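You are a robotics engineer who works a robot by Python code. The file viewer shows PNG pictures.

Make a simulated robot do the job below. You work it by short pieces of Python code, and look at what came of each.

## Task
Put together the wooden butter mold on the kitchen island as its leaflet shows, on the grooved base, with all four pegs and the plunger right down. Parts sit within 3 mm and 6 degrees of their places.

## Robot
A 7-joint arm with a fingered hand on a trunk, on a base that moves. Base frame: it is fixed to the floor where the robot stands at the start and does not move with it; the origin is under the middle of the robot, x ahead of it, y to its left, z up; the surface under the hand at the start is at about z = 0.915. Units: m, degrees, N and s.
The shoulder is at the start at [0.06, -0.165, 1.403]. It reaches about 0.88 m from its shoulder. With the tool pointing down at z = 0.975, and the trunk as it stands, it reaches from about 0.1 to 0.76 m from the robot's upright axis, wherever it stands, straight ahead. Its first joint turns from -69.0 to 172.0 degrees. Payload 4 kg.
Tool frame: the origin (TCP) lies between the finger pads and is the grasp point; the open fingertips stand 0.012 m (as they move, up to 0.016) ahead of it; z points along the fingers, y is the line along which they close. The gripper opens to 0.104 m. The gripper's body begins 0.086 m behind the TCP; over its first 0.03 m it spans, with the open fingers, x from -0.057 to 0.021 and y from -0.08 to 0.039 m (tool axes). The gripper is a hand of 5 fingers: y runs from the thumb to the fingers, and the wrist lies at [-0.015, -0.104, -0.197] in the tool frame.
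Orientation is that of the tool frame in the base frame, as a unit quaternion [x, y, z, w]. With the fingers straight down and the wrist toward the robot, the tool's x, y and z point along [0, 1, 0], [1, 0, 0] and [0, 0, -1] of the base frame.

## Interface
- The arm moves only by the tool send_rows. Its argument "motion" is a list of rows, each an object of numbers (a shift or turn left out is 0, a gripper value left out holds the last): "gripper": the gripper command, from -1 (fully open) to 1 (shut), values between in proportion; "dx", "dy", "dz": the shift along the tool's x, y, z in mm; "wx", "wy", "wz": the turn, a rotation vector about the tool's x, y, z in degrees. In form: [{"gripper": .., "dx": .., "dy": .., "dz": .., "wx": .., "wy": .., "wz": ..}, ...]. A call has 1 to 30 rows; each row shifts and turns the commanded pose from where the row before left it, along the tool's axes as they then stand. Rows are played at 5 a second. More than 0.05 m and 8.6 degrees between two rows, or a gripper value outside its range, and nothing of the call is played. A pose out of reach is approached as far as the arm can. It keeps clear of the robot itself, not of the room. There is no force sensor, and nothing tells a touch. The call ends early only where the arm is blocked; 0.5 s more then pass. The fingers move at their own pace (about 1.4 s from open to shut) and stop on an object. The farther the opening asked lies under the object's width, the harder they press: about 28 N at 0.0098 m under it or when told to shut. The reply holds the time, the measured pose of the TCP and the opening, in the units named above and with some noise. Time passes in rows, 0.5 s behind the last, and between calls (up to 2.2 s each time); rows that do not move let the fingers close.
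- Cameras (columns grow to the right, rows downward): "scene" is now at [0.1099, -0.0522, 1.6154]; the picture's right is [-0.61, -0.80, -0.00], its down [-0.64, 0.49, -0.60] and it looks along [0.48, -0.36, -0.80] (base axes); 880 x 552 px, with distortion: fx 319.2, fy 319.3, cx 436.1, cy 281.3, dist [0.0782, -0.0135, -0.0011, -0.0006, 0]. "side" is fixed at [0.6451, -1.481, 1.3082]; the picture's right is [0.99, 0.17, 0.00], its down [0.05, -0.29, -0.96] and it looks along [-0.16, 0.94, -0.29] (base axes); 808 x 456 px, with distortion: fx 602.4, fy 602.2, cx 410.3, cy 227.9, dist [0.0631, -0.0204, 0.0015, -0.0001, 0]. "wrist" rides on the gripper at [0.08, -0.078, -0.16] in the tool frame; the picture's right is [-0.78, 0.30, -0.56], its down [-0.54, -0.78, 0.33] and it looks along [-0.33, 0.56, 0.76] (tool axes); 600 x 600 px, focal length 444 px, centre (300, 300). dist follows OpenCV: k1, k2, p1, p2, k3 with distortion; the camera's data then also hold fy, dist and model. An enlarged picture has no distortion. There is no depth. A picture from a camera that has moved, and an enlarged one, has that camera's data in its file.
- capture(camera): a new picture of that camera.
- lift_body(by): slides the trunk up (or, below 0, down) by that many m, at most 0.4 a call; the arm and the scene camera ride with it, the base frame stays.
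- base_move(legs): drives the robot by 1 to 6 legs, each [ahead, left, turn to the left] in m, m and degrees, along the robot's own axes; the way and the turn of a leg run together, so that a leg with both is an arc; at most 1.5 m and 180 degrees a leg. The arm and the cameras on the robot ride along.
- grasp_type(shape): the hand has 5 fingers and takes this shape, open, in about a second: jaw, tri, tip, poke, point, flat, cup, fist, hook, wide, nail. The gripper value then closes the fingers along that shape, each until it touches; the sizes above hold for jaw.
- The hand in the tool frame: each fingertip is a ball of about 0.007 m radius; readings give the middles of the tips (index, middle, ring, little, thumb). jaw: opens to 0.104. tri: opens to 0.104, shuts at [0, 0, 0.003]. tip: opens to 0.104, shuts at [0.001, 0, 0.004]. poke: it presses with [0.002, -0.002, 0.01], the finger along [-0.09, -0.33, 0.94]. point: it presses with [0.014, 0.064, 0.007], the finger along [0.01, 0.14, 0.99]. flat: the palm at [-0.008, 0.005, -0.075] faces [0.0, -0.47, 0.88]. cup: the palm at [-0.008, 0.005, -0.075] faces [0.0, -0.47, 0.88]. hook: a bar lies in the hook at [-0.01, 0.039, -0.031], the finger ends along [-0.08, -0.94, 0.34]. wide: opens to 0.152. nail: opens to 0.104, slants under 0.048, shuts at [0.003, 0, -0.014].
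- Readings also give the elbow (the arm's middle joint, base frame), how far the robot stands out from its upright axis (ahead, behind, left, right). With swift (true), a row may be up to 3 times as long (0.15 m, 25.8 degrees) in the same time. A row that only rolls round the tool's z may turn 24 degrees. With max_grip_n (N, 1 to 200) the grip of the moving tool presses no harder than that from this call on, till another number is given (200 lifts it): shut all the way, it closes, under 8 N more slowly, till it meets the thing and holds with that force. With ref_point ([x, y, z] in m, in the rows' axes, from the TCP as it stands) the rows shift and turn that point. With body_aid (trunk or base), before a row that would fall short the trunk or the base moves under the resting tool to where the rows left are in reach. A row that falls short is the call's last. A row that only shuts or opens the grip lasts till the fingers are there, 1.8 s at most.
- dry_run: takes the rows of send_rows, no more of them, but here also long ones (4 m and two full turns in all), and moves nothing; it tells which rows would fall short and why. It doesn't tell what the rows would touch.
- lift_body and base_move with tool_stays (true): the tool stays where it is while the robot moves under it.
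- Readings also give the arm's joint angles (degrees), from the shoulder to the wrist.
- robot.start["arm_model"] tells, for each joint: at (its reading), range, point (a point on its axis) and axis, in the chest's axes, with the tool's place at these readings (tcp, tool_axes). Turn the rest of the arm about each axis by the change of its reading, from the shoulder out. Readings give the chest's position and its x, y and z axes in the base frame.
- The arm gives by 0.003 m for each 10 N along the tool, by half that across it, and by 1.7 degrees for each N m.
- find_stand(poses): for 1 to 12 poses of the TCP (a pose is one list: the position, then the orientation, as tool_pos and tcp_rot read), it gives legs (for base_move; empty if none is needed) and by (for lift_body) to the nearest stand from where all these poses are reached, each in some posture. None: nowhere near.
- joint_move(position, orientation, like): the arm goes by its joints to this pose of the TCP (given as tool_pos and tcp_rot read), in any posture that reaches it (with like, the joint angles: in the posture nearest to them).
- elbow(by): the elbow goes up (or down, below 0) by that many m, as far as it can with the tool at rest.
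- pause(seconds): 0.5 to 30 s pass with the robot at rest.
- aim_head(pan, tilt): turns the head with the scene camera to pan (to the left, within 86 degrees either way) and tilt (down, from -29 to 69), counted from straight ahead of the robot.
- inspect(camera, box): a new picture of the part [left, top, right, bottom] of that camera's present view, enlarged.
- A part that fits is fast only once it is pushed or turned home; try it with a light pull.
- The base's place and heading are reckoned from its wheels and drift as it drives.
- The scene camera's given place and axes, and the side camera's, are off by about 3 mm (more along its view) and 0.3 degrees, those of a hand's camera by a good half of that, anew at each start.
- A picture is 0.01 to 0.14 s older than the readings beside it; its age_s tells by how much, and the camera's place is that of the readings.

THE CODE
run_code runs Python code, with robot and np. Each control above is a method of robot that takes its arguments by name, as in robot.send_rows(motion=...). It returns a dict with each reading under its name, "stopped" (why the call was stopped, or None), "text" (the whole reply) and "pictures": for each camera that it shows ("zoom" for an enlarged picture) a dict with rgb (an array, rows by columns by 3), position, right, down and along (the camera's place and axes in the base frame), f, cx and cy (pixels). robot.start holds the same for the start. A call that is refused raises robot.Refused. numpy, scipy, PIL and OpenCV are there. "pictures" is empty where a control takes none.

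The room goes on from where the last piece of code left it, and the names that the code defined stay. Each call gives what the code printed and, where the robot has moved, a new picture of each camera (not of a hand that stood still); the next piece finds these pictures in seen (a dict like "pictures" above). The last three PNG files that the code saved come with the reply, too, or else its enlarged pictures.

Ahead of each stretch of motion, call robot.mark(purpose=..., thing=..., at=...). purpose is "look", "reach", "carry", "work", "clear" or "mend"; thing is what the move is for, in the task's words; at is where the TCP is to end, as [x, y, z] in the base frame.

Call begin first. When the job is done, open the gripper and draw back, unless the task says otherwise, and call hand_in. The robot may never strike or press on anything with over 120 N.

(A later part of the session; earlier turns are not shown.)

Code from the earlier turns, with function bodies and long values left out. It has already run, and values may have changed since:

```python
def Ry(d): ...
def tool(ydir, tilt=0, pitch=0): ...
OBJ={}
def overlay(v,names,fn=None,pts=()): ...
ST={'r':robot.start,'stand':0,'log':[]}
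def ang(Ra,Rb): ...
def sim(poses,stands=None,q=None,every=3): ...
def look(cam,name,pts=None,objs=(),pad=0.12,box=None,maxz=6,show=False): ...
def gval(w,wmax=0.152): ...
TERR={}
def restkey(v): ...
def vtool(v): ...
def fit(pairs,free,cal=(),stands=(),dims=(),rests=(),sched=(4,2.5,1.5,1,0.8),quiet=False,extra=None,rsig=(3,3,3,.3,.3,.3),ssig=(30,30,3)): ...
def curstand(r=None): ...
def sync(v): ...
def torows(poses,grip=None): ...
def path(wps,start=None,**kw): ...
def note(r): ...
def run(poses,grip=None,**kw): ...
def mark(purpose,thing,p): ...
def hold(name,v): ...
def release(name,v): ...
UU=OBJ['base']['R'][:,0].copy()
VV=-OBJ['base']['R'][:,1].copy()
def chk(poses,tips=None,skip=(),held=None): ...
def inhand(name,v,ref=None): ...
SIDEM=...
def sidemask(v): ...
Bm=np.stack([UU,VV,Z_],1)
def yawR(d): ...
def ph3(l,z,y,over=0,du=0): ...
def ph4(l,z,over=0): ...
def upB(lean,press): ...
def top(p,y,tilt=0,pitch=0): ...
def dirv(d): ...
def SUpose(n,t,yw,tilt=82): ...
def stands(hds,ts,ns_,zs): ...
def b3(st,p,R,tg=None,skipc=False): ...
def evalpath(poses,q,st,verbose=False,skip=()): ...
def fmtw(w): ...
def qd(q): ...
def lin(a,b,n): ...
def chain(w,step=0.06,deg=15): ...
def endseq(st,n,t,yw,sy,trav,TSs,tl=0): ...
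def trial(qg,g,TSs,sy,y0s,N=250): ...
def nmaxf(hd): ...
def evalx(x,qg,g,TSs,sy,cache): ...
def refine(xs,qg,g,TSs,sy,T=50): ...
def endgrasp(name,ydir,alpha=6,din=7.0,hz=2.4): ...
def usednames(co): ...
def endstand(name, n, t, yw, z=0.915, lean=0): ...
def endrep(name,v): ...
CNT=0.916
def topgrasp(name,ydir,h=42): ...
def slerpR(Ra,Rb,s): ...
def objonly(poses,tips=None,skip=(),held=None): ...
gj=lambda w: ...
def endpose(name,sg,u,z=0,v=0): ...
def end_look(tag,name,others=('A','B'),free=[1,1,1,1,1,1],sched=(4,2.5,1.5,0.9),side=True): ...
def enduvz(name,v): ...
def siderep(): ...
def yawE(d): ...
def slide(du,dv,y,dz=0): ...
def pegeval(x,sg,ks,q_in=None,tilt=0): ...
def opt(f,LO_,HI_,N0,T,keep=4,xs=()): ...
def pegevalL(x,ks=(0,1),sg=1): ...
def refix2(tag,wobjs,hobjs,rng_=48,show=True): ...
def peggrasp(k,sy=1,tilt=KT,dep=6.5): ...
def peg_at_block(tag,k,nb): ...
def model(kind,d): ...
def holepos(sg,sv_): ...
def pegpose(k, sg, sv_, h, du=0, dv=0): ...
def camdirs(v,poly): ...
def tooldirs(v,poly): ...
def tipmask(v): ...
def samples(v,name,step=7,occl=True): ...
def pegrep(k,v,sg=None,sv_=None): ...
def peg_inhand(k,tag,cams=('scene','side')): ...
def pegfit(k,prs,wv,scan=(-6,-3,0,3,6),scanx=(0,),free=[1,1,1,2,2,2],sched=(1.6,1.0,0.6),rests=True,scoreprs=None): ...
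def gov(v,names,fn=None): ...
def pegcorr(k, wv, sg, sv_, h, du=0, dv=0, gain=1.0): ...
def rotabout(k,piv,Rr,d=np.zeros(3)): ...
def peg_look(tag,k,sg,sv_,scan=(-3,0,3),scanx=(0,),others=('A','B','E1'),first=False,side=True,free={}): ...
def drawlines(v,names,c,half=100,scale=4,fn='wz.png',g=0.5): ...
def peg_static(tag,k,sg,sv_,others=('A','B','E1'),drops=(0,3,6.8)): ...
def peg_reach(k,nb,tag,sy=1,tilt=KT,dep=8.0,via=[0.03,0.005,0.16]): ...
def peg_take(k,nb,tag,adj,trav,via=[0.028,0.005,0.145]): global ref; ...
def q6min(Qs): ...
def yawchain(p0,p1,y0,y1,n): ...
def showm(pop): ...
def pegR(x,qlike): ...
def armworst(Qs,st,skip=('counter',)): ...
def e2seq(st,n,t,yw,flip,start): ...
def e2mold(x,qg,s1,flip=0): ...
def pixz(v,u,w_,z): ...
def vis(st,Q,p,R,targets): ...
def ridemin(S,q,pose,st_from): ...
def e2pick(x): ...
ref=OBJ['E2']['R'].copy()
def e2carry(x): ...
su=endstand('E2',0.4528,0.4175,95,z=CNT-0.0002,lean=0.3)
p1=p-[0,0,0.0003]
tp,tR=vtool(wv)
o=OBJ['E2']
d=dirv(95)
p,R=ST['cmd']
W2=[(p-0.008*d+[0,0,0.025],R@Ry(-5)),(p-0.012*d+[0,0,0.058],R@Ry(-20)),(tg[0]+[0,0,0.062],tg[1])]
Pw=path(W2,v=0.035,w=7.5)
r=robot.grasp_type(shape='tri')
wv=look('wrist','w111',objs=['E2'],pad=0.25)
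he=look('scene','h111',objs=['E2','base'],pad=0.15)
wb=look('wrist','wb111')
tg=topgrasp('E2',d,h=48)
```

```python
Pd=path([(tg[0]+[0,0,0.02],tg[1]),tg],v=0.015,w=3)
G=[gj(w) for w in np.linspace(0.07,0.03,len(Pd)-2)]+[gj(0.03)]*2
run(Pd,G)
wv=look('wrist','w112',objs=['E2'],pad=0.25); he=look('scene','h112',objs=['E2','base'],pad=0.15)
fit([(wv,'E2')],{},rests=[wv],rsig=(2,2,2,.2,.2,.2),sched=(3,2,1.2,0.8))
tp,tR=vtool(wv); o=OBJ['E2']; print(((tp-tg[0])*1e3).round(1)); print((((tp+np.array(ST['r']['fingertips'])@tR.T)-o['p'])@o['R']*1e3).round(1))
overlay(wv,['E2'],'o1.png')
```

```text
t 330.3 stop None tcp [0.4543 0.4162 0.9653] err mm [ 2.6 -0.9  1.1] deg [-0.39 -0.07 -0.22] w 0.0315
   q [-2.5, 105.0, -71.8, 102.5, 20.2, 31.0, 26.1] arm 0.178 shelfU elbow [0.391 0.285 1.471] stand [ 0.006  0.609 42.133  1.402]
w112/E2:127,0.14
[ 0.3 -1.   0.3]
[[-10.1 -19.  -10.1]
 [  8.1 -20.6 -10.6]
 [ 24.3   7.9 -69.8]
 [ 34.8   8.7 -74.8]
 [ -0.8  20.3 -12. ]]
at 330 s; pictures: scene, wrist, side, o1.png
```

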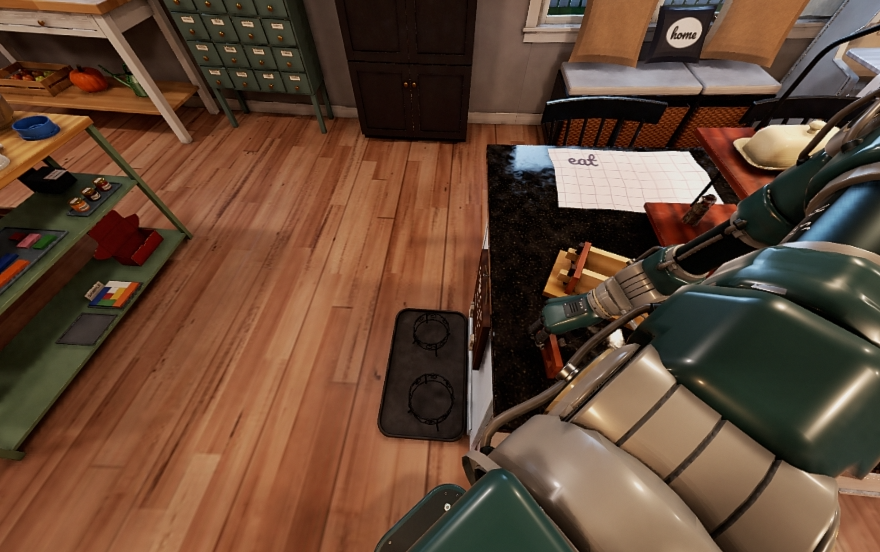

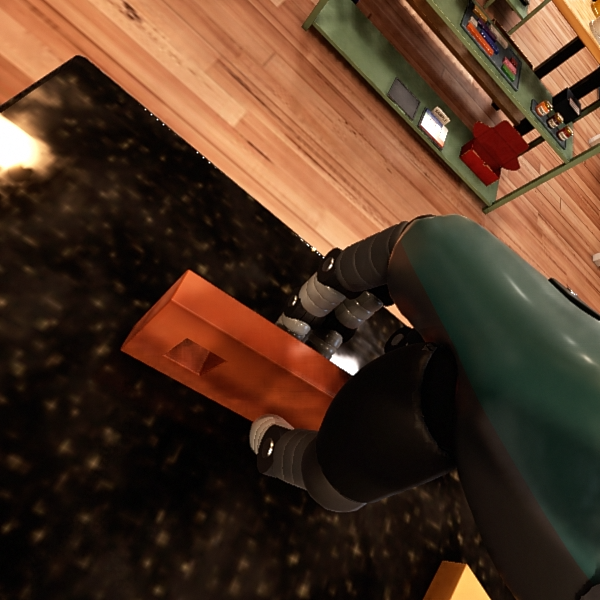

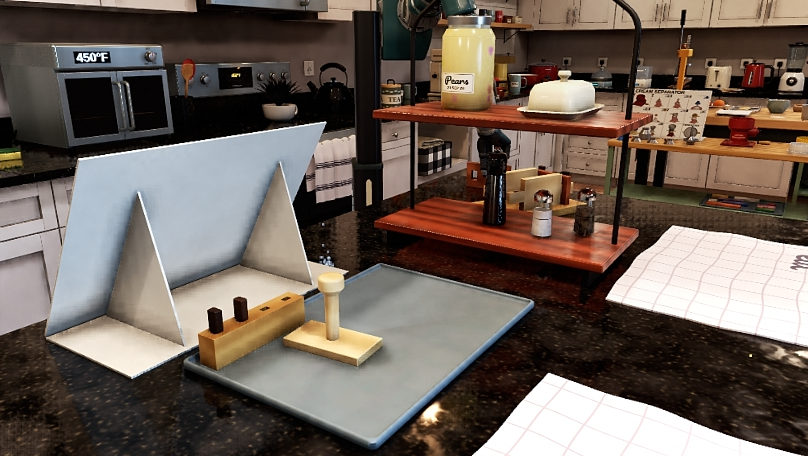

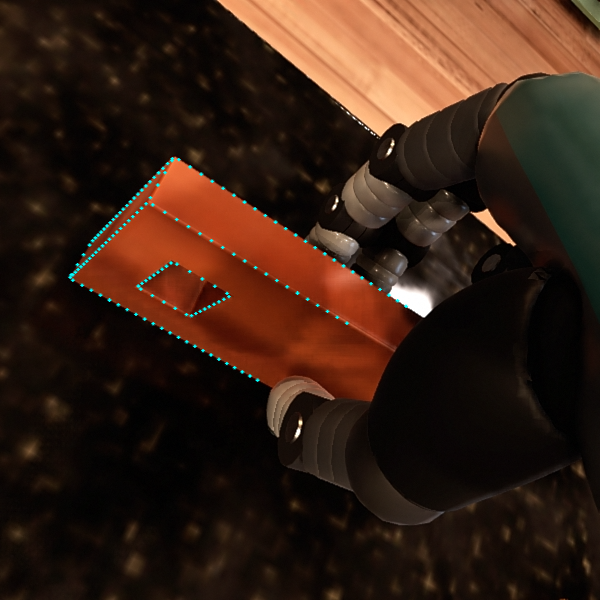

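```python
p,R=ST['cmd']; p1=p+0.0004*d
run([(p1,R),(p1,R)],[gj(0.02),1.0],max_grip_n=25)
wv=look('wrist','w113',objs=['E2'],pad=0.25); he=look('scene','h113',objs=['E2','base'],pad=0.15); sv=sidemask(look('side','s113',objs=['E2','base'],pad=0.1))
fit([(wv,'E2'),(he,'E2'),(sv,'E2'),(he,'base'),(he,'E1'),(sv,'A'),(sv,'E1')],{'E2':[1,1,0.3,1.5,1.5,1.5]},rests=[wv],stands=[ST['stand']],ssig=(1,1,0.1),rsig=(2,2,2,.2,.2,.2),sched=(3,2,1.2,0.8)); endrep('E2',wv)
hold('E2',wv); ref=OBJ['E2']['R'].copy(); inhand('E2',wv,ref); sync(wv)
overlay(wv,['E2'],'o1.png'); overlay(he,['E2','base','E1'],'o2.png'); overlay(sv,['E2','A','E1'],'o3.png')
print(SIDEM)
```

```text
t 332.2 stop None tcp [0.4543 0.4167 0.9655] err mm [ 2.6 -0.9  1.3] deg [-0.39 -0.09 -0.22] w 0.0129
   q [-2.5, 105.0, -71.7, 102.6, 20.2, 31.0, 26.1] arm 0.179 shelfU elbow [0.391 0.285 1.471] stand [ 0.006  0.609 42.133  1.402]
w113/E2:143,0.15 h113/E2:75,0.17 s113/E2:108,0.27 h113/base:29,0.45 h113/E1:66,0.16 s113/A:165,0.17 s113/E1:100,0.15
E2 centre [0.4536 0.4175 0.9514] foot z-0.915 [2.  1.3 1.7 0.9] Z [0.001 0.052 0.999] yaw 2.2
E2 p [-0.5  0.6 12.8] rel rot [0. 0. 0.] tips in part [[-8.5, -13.3, -9.6], [7.3, -11.9, -10.5], [-1.3, 10.2, -10.1]]
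sync [0.4532 0.4169 0.9643] terr [-1.37  1.33 -2.21  0.01 -0.    0.  ]
[array([[ 0.7468, -0.1966,  1.1372],
       [ 0.7774, -0.1765,  1.1372],
       [ 0.7954, -0.2075,  1.0201],
       [ 0.7599, -0.2308,  1.0201]]), array([[ 0.823 , -0.1713,  1.0696],
       [ 0.829 , -0.1642,  1.0781],
       [ 0.8441, -0.1544,  1.0781],
       [ 0.8522, -0.1521,  1.0696],
       [ 0.8636, -0.1674,  1.0073],
       [ 0.8297, -0.1896,  1.0073]]), array([[ 0.8819, -0.1322,  1.071 ],
       [ 0.8888, -0.124 ,  1.0808],
       [ 0.905 , -0.1134,  1.0808],
       [ 0.9136, -0.1113,  1.071 ],
       [ 0.9243, -0.1276,  1.0073],
       [ 0.8868, -0.1522,  1.0073]]), array([[ 0.6274, -0.2966,  1.0776],
       [ 0.9865, -0.0859,  1.01  ],
       [ 0.9967, -0.1015,  0.949 ],
       [ 0.649 , -0.3295,  0.949 ]])]
at 332 s; pictures: scene, wrist, side, o1.png, o2.png, o3.png
```

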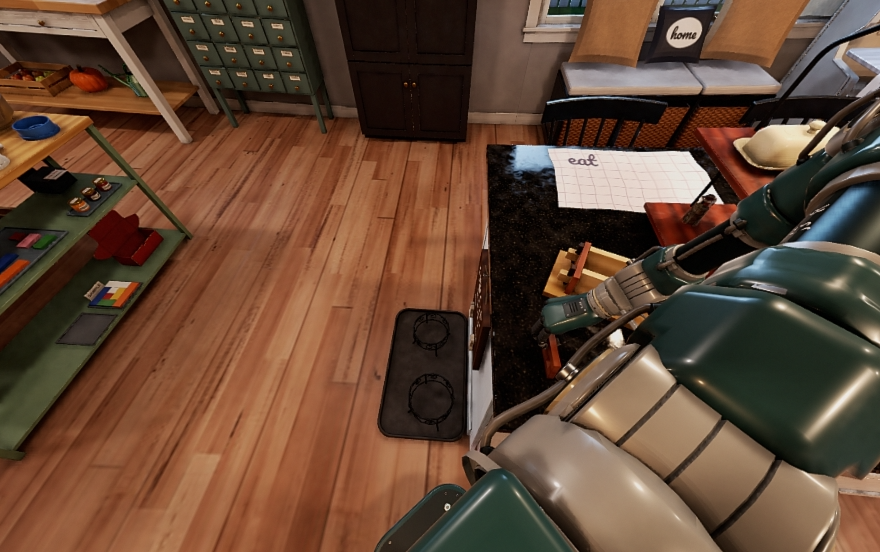

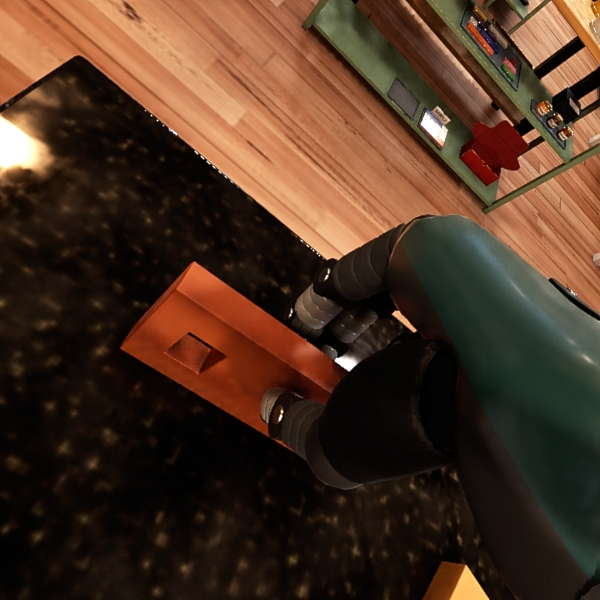

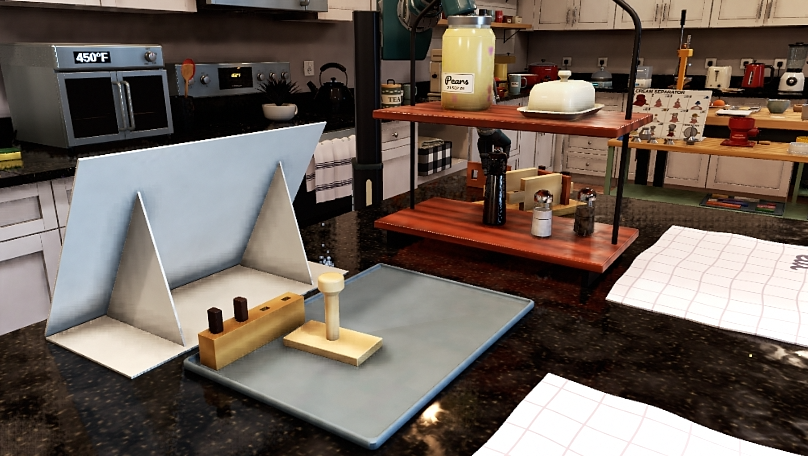

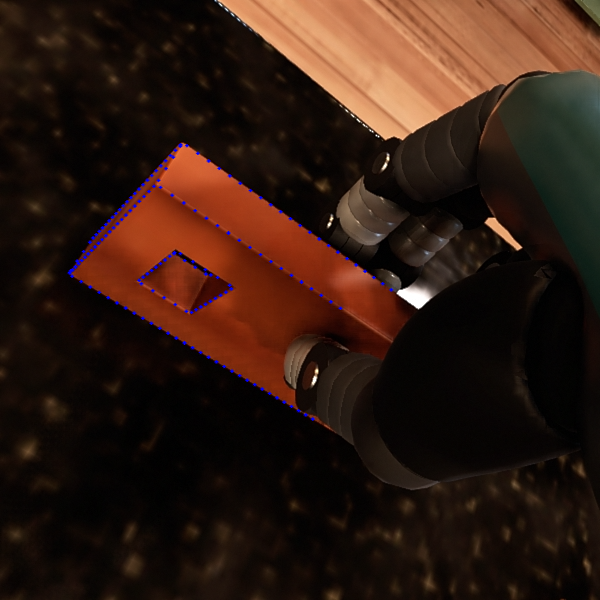

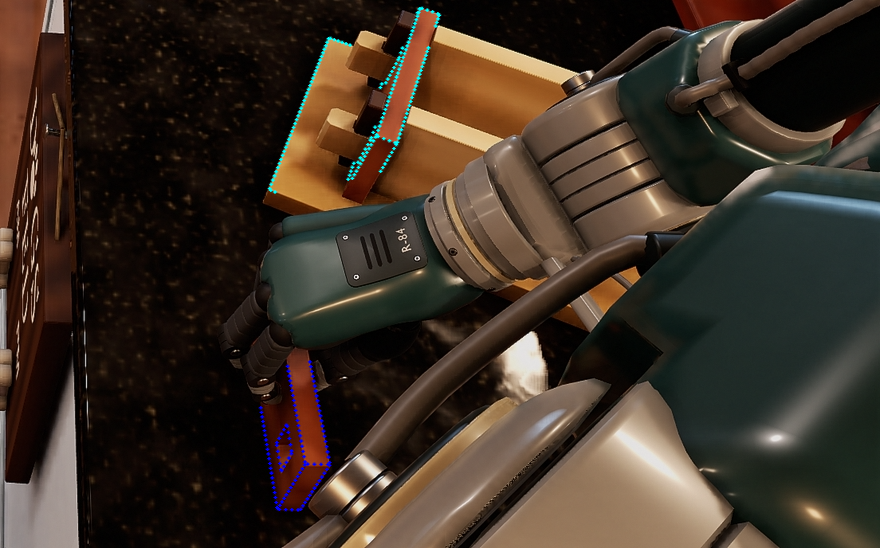

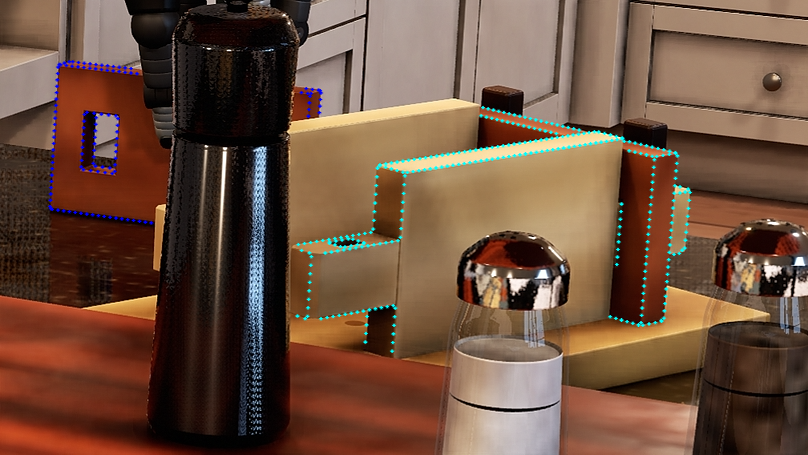

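```python
p,R=ST['cmd']; qn=np.radians(ST['r']['joint angles']); stn=curstand()
e0=endpose('E2',-1,121,z=10,v=-0.5); print(e0[0],e0[1].round(2))
def ywp(pos,yaw,s): 
    Rb=tool(dirv(yaw)); Rl=tool(dirv(247.1)).T@e0[1]; return np.array(pos),Rb@slerpR(np.eye(3),Rl,s)
wps=[(p+[0,0,0.02],R),ywp([0.458,0.385,1.01],125,0.3),ywp([0.478,0.31,1.025],170,0.6),ywp([0.515,0.215,1.025],215,0.9),(e0[0]-0.002*UU-0.02*VV+[0,0,0.018],e0[1]),e0]
Pc=path(wps,v=0.035,w=7.5); print(len(Pc))
sim(Pc,every=2); chk(Pc,held='E2'); objonly(Pc,held='E2')
print(robot.dry_run(motion=torows(Pc,None))['text'][:300])
```

```text
[0.5924 0.1517 0.9918] [[ 0.93 -0.35 -0.02]
 [-0.35 -0.93 -0.04]
 [-0.    0.05 -1.  ]]
24
0 [0.453 0.417 0.98 ] [ -2 107 -72 103  21  33  26] e0.000 arm 0.174 shelfU hand 0.170 shelfU [0.39 0.29 1.49]
2 [0.455 0.405 1.002] [ -6 110 -68 101  10  41  27] e0.000 arm 0.169 shelfU hand 0.165 shelfU [0.39 0.3  1.5 ]
4 [0.457 0.39  1.008] [-10 110 -62  96  -1  49  26] e0.000 arm 0.166 shelfU hand 0.162 shelfU [0.4 0.3 1.5]
6 [0.461 0.37  1.015] [-13 110 -58  92 -11  57  22] e0.000 arm 0.166 shelfU hand 0.145 shelfU [0.4  0.31 1.5 ]
8 [0.467 0.346 1.021] [-16 109 -54  89 -22  63  16] e0.000 arm 0.168 shelfU hand 0.126 shelfU [0.41 0.31 1.49]
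10 [0.475 0.319 1.025] [-18 109 -50  86 -31  68   9] e0.000 arm 0.169 shelfU hand 0.113 shelfU [0.41 0.31 1.49]
12 [0.484 0.29  1.025] [-20 108 -48  83 -41  71   1] e0.000 arm 0.168 shelfU hand 0.105 shelfU [0.41 0.31 1.48]
14 [0.495 0.258 1.025] [-22 108 -47  82 -50  70  -9] e0.000 arm 0.164 shelfU hand 0.100 shelfU [0.41 0.31 1.48]
16 [0.509 0.227 1.025] [-23 108 -47  81 -59  68 -18] e0.000 arm 0.158 shelfU hand 0.100 shelfU [0.42 0.32 1.48]
18 [0.525 0.199 1.024] [-24 109 -48  81 -67  63 -27] e0.000 arm 0.152 shelfU hand 0.090 shelfU [0.42 0.32 1.48]
20 [0.545 0.177 1.02 ] [-25 109 -49  81 -76  56 -34] e0.000 arm 0.144 shelfU hand 0.074 shelfU [0.42 0.32 1.48]
22 [0.584 0.154 1.   ] [-28 101 -41  71 -84  58 -43] e0.000 arm 0.124 shelfU hand 0.074 shelfL [0.41 0.3  1.44]
23 [0.592 0.152 0.992] [-28  98 -36  67 -87  61 -44] e0.000 arm 0.122 shelfU hand 0.065 shelfL [0.41 0.3  1.42]
0:counter17 1:counter34 2:counter39 3:counter42 4:counter45 5:counter49 6:counter52 7:counter56 8:counter58 9:counter61 10:counter62 11:counter62 12:base62 13:base51 14:B41 15:B26 16:B15 17:B17 18:B17 19:B16 20:B19 21:A12 22:B11 23:base10
base90 base91 base92 base94 base96 base98 base100 base102 base103 base104 base90 base75 base62 base51 B41 B26 B15 B16 B6 B7 B9 B11 B11 B10
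every row is in reach
fingertips at the last pose, as now bent (base frame): [[0.625, 0.004, 0.99], [0.612, 0.015, 0.99], [0.612, 0.042, 1.053], [0.604, 0.049, 1.058], [0.633, 0.027, 0.99]]
at 332 s; pictures: scene, wrist, side
```

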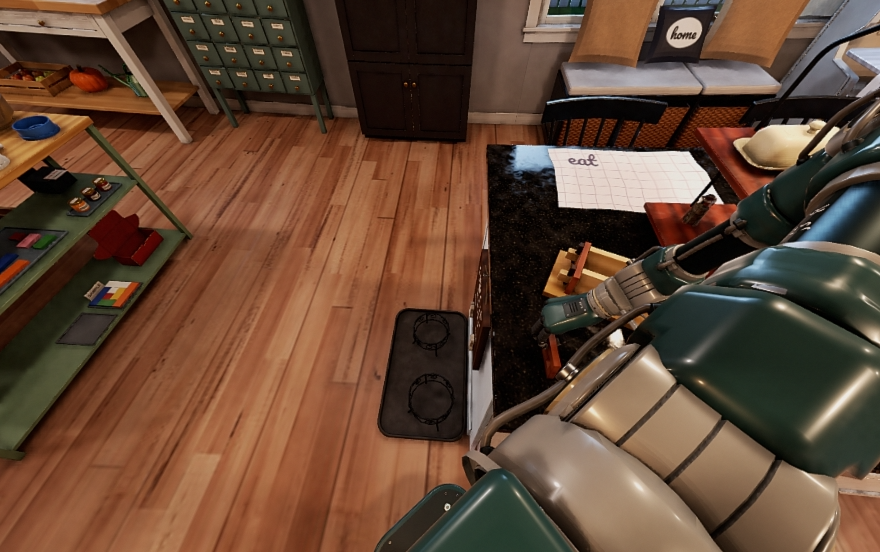

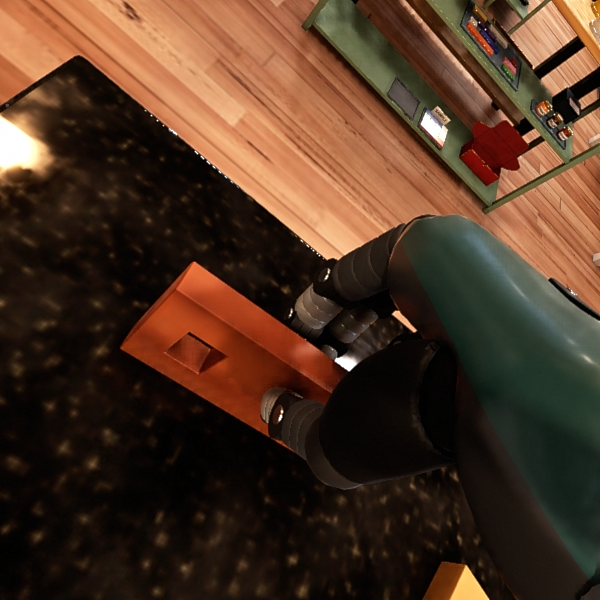

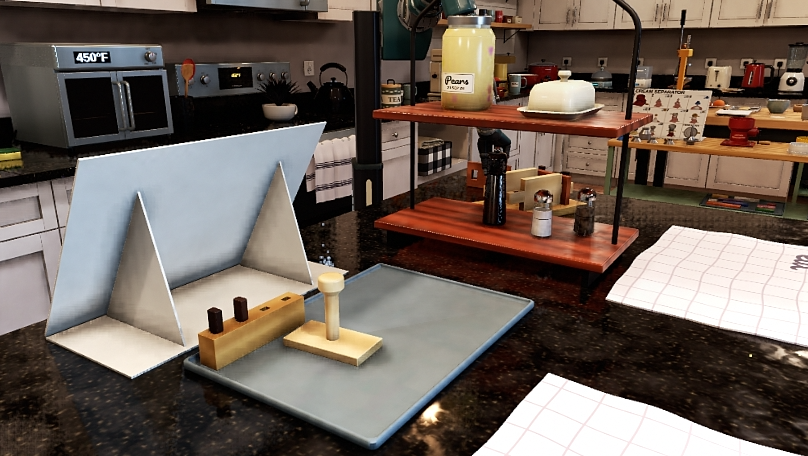

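```python
e0=endpose('E2',-1,123,z=12,v=-0.5)
wps=[(p+[0,0,0.022],R),ywp([0.455,0.385,1.02],125,0.3),ywp([0.470,0.31,1.045],172,0.6),ywp([0.505,0.21,1.05],222,0.9),(e0[0]-0.003*UU-0.018*VV+[0,0,0.034],e0[1]),e0]
Pc=path(wps,v=0.03,w=7.5); print(len(Pc))
w_=evalpath(Pc,qn,stn)[1]; print(fmtw(w_)); m_=objonly(Pc,held='E2'); assert m_>0.011 and w_['hand']>0.04
mark('carry','second end board',endpose('E2',-1,67)[0]); run(Pc)
wv=end_look('114','E2',free=[2,2,2,3,3,3],sched=(6,4,2.5,1.5,0.9)); inhand('E2',wv,ref)
```

```text
25
e 0.000 arm 0.120 jm 31.883 selfc 0.257 hand 0.051
base90 base92 base94 base97 base100 base104 base108 base112 base115 base118 base111 base99 base88 B78 B63 B50 B38 B29 B27 B23 B20 B16 B15 B13 B12
t 338.0 stop None tcp [0.5917 0.1533 0.9923] err mm [ 0.   3.4 -1.5] deg [0.19 0.21 0.2 ] w 0.0122
   q [-29.4, 100.0, -37.2, 69.4, -85.8, 59.1, -43.0] arm 0.128 shelfU elbow [0.414 0.301 1.435] stand [ 0.006  0.609 42.103  1.402]
w114/E2:128,0.26 w114/base:22,0.04 w114/A:86,0.18 w114/B:57,0.40 h114/base:121,0.06 h114/A:139,0.29 h114/B:108,0.21 s114/E2:83,0.10 s114/base:31,0.32 s114/A:152,0.17 s114/B:56,0.31
E2 centre [-124.3   -2.6   44.7] near mortise [-124.4  -42.5   46.1] far mortise [-124.2   37.4   43.3] lean to +u -1.1
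true-cmd (uvz) [-2.01 -1.82 -2.3 ] terr [-3.94 -3.13 -3.09 -0.25  0.55 -0.1 ]
E2 p [-0.6 -0.2 12.8] rel rot [ 1.55 -1.27 -0.04] tips in part [[-8.4, -13.8, -10.2], [7.5, -12.4, -10.7], [-0.3, 10.0, -10.6]]
at 338 s; pictures: scene, wrist, side, w114.png, h114.png, s114.png
```

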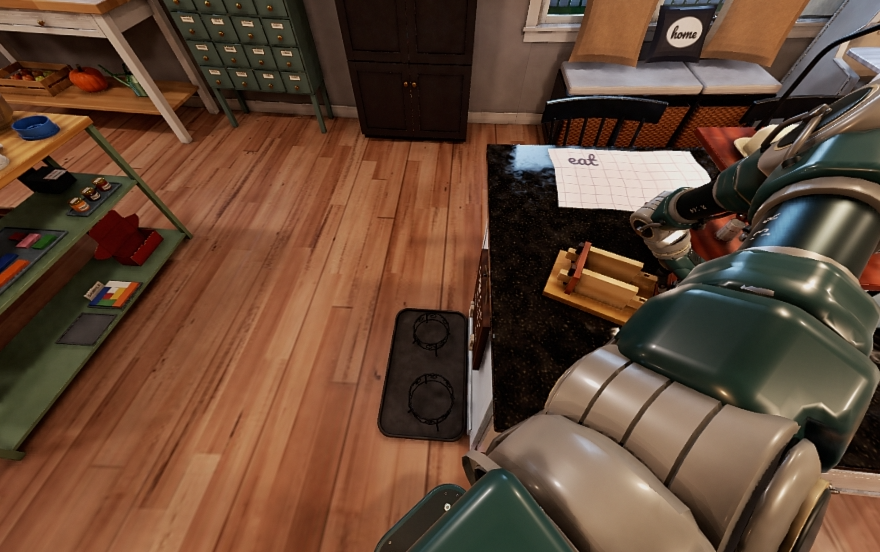

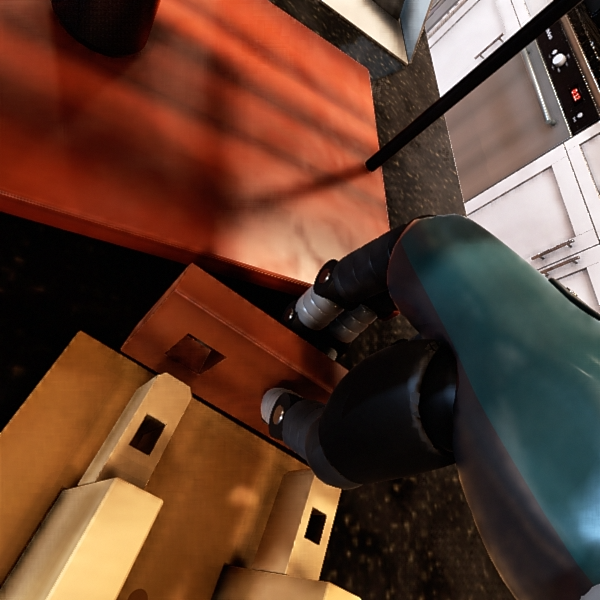

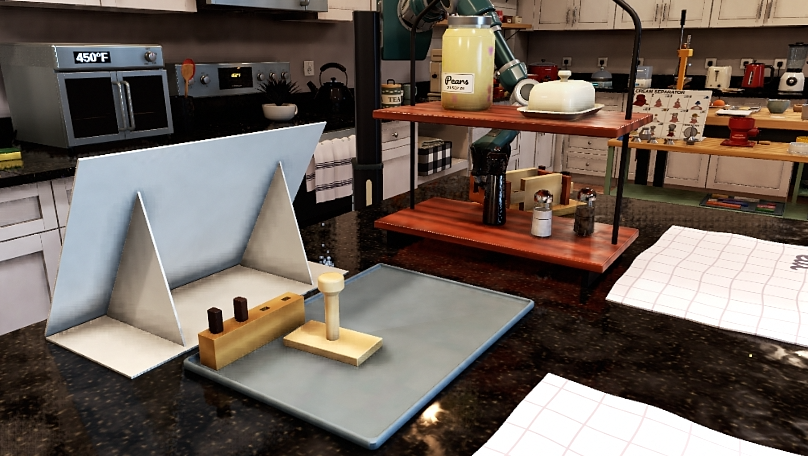

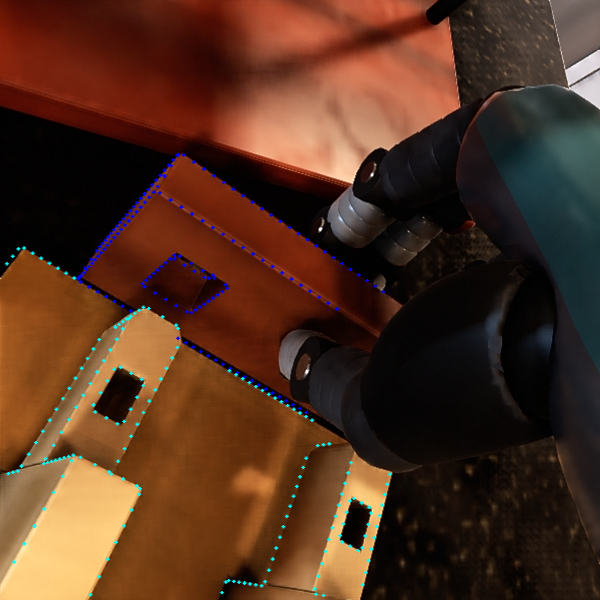

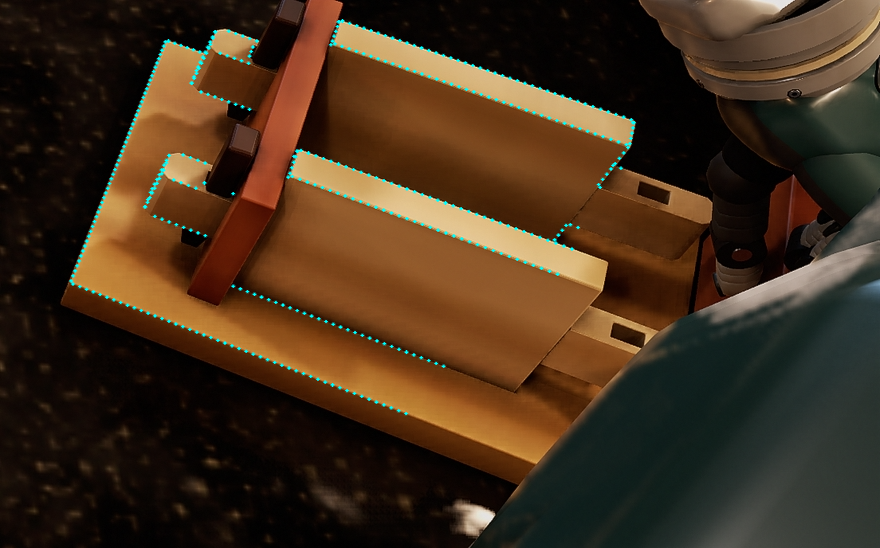

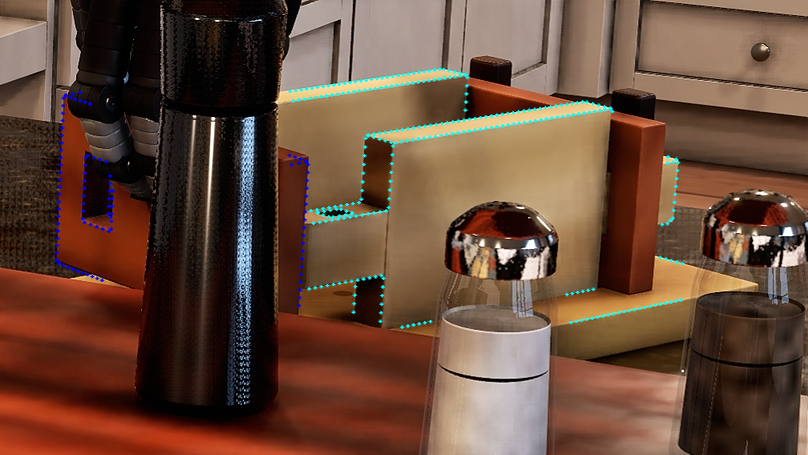

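```python
def endcorr(name,wv,sg,u,z=0,v=0):
    tp,tR=vtool(wv); pw,Rw=endpose(name,sg,u,z,v); pc,Rc=ST['cmd']; return pc+(pw-tp),Rw@tR.T@Rc
t1=endcorr('E2',wv,-1,116,4,-0.5); t2=endcorr('E2',wv,-1,113.3,0.3,-0.5)
print(((t2[0]-ST['cmd'][0])@Bm*1e3).round(1),ang(t2[1],ST['cmd'][1]))
run(path([t1,t2],v=0.006,w=1.5))
wv=end_look('115','E2',free=[1,1,1,1.5,1.5,1.5],sched=(3,2,1.3,0.8)); inhand('E2',wv,ref)
```

```text
[11.3  1.6 -9.4] 2.304167063100872
t 339.5 stop None tcp [0.5983 0.1622 0.9835] err mm [ 0.8  2.5 -0.9] deg [-0.02  0.05  0.26] w 0.0122
   q [-30.3, 97.2, -31.7, 69.8, -93.0, 62.5, -38.1] arm 0.144 shelfU elbow [0.41  0.296 1.421] stand [ 0.006  0.609 42.124  1.402]
w115/E2:120,0.16 w115/base:21,0.38 w115/A:70,0.31 w115/B:40,0.30 h115/base:124,0.05 h115/A:115,0.35 h115/B:110,0.21 s115/E2:27,0.30 s115/base:31,0.34 s115/A:132,0.24 s115/B:48,0.32
E2 centre [-109.7    0.9   36.6] near mortise [-109.8  -39.1   36.1] far mortise [-109.5   40.9   37.1] lean to +u 1.2
true-cmd (uvz) [ 2.15 -0.47 -1.06] terr [-1.79  1.2  -2.39 -0.    0.06  0.05]
E2 p [-0.7  0.4 12.7] rel rot [ 0.04 -1.19  0.02] tips in part [[-8.5, -13.5, -9.7], [7.3, -12.1, -10.3], [-0.4, 10.3, -10.8]]
at 339 s; pictures: scene, wrist, side, w115.png, h115.png, s115.png
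```

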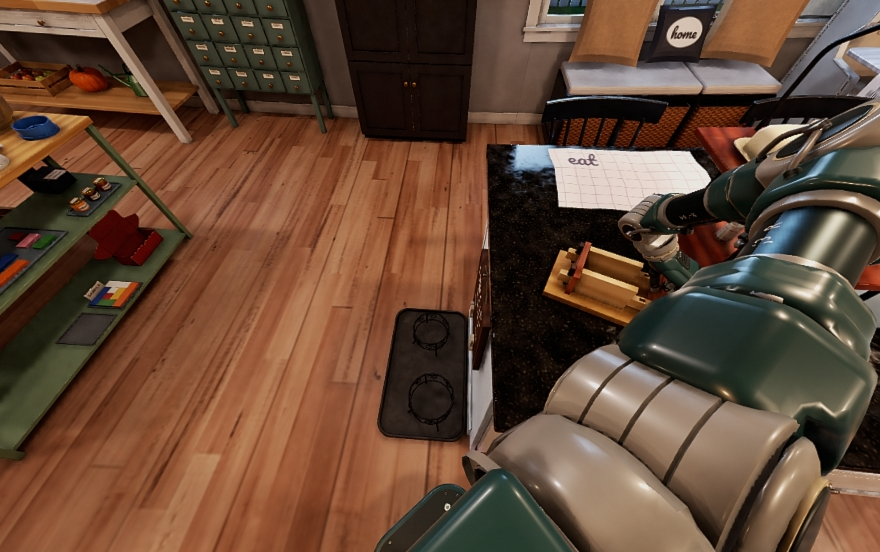

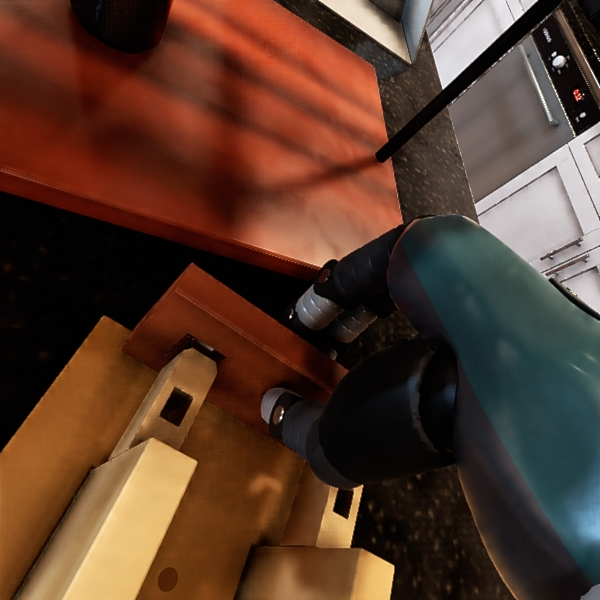

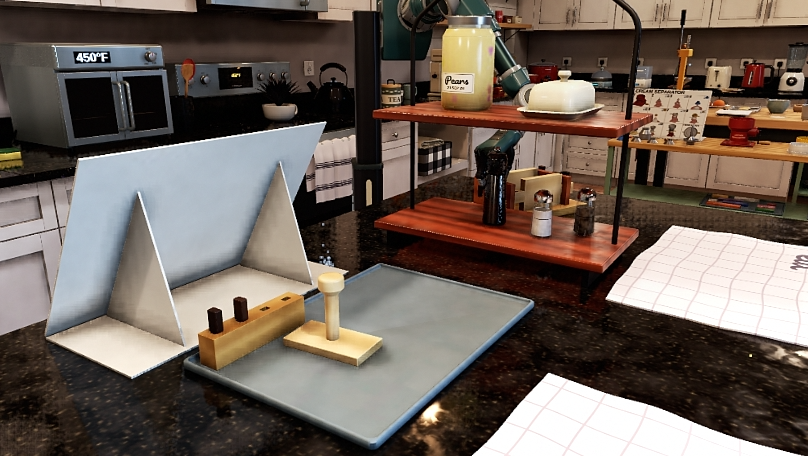

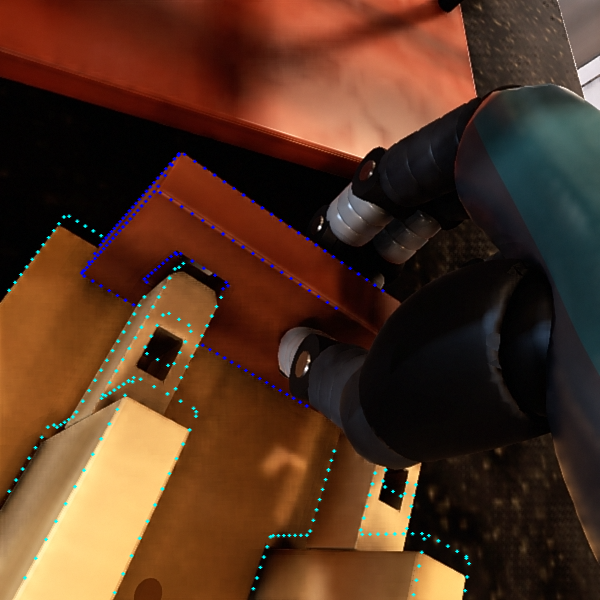

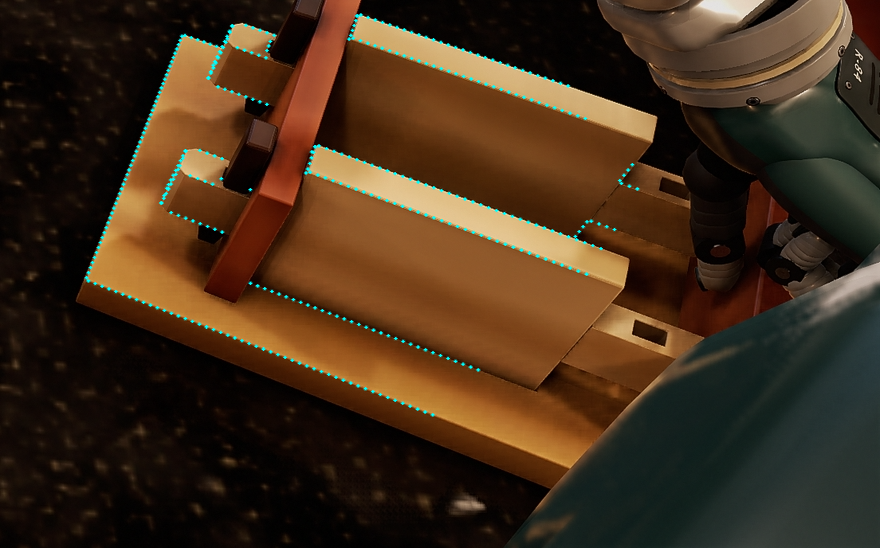

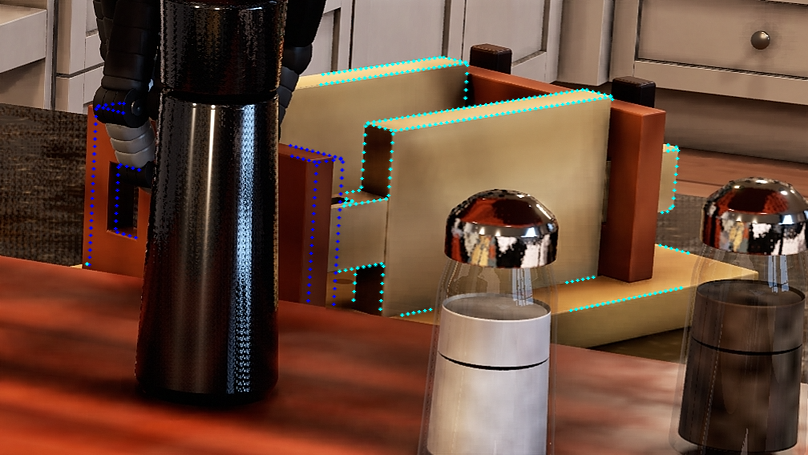

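```python
def end_look2(tag,name,t0,others=('A','B'),free=[1,1,1,1.5,1.5,1.5],sched=(3,2,1.3,0.8),ofree={}):
    wv=look('wrist','w'+tag,objs=[name],pad=0.35); wf=look('wrist','wf'+tag,box=[0,220,380,600]); hv=look('scene','h'+tag,objs=['base',name]); sv=sidemask(look('side','s'+tag,objs=[name,'base'])); vs=[wv,wf,hv,sv]
    TERR[restkey(wv)]=np.array(t0,float)
    fit([(v,o) for v in (wv,wf,hv) for o in ('base',*others)],{},rests=[wv],stands=[ST['stand']],sched=(5,3,2,1.2),ssig=(1,1,0.1),rsig=(6,6,6,.5,.5,.5),quiet=True)
    prs=[(v,o) for v in vs for o in (name,'base',*others)]
    fit(prs,{name:free,**ofree},rests=[wv],stands=[ST['stand']],sched=sched,ssig=(1,1,0.1),rsig=(6,6,6,.5,.5,.5))
    for v in (wf,hv,sv): overlay(v,[name,'base',*others],v.name+'.png')
    enduvz(name,wv); print('true-cmd (uvz)',((vtool(wv)[0]-ST['cmd'][0])@Bm*1e3).round(2),'terr',TERR[restkey(wv)].round(2)); return wv
wv=end_look2('115b','E2',[-3.94,-3.13,-3.09,-0.25,0.55,-0.1]); inhand('E2',wv,ref)
```

```text
w115b/E2:124,0.16 w115b/base:25,0.12 w115b/A:91,0.29 w115b/B:54,0.18 wf115b/E2:130,0.16 wf115b/base:48,0.12 wf115b/A:93,0.28 wf115b/B:50,0.19 h115b/base:124,0.04 h115b/A:119,0.36 h115b/B:110,0.22 s115b/E2:106,0.25 s115b/base:30,0.34 s115b/A:137,0.24 s115b/B:50,0.33
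E2 centre [-113.7    0.8   37.6] near mortise [-113.7  -39.2   37.1] far mortise [-113.6   40.8   38.1] lean to +u 1.5
true-cmd (uvz) [-1.95 -0.53 -0.54] terr [-3.46 -2.5  -1.88 -0.06  0.01 -0.1 ]
E2 p [-0.7  0.3 12.3] rel rot [-0.18 -1.22 -0.05] tips in part [[-8.6, -13.6, -9.2], [7.3, -12.2, -9.8], [-0.5, 10.2, -10.4]]
at 339 s; pictures: wf115b.png, h115b.png, s115b.png
```

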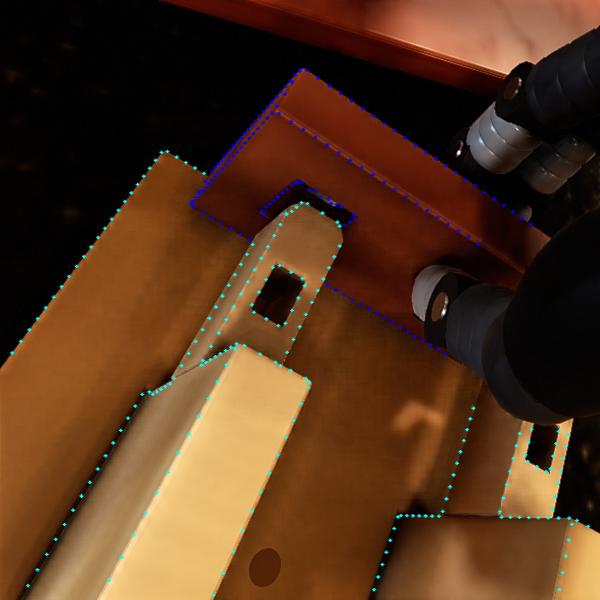

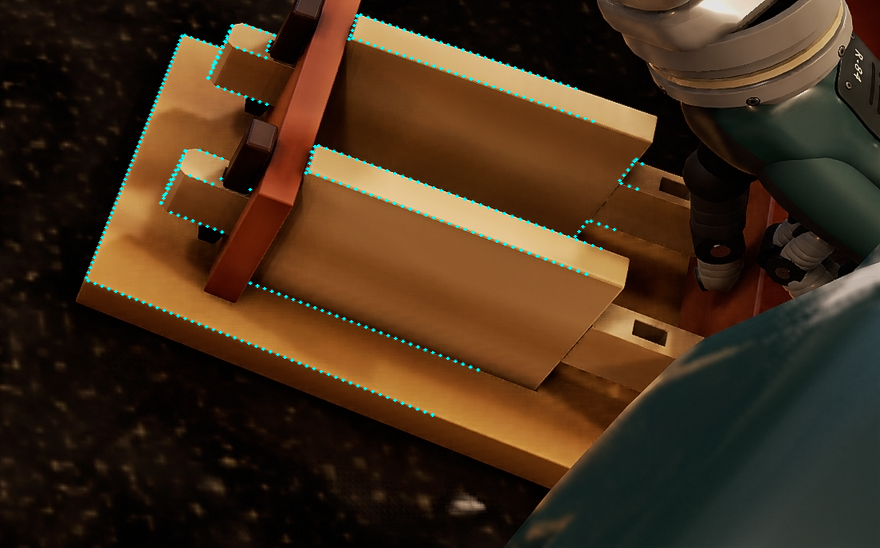

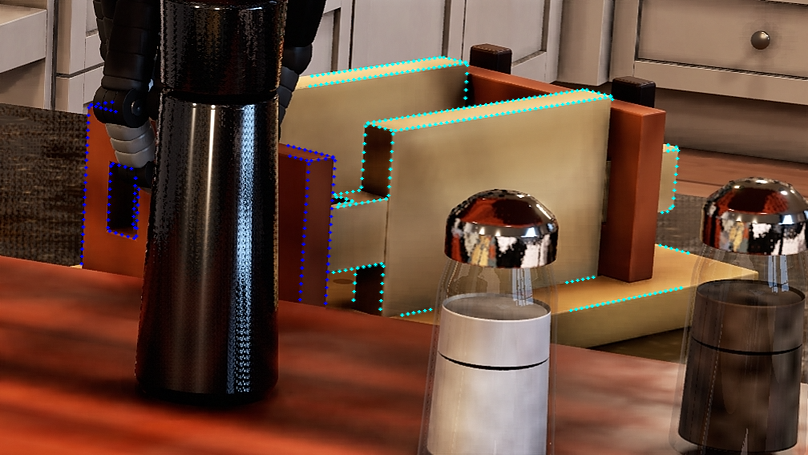

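```python
t2=endcorr('E2',wv,-1,113.0,-0.2,-0.5)
print(((t2[0]-ST['cmd'][0])@Bm*1e3).round(1),ang(t2[1],ST['cmd'][1]))
run(path([t2],v=0.002,w=1.0))
wv=end_look2('116','E2',TERR[restkey(wv)]); inhand('E2',wv,ref)
```

```text
[ 0.3 -1.1 -2.8] 1.6569754186388737
t 340.7 stop None tcp [0.5974 0.1628 0.9811] err mm [ 0.8  2.4 -0.5] deg [0.05 0.1  0.2 ] w 0.0112
   q [-29.9, 97.1, -32.4, 69.0, -90.8, 61.4, -40.2] arm 0.138 shelfU elbow [0.41  0.295 1.421] stand [ 0.005  0.609 42.148  1.402]
w116/E2:110,0.14 w116/base:29,0.12 w116/A:87,0.27 w116/B:55,0.17 wf116/E2:116,0.11 wf116/base:54,0.13 wf116/A:91,0.28 wf116/B:49,0.21 h116/base:124,0.04 h116/A:127,0.34 h116/B:110,0.22 s116/E2:106,0.16 s116/base:30,0.34 s116/A:133,0.23 s116/B:50,0.30
E2 centre [-111.7   -1.1   35.2] near mortise [-113.7  -41.1   35.2] far mortise [-109.6   38.8   35.1] lean to +u 0.4
true-cmd (uvz) [-1.17  0.1   0.13] terr [-2.66 -1.8  -1.66 -0.02  0.   -0.07]
E2 p [-1.9 -0.3 12.5] rel rot [-0.67 -1.06 -2.98] tips in part [[-10.1, -13.0, -9.5], [8.8, -12.2, -9.7], [-1.3, 9.8, -10.2]]
at 341 s; pictures: scene, wrist, side, wf116.png, h116.png, s116.png
```

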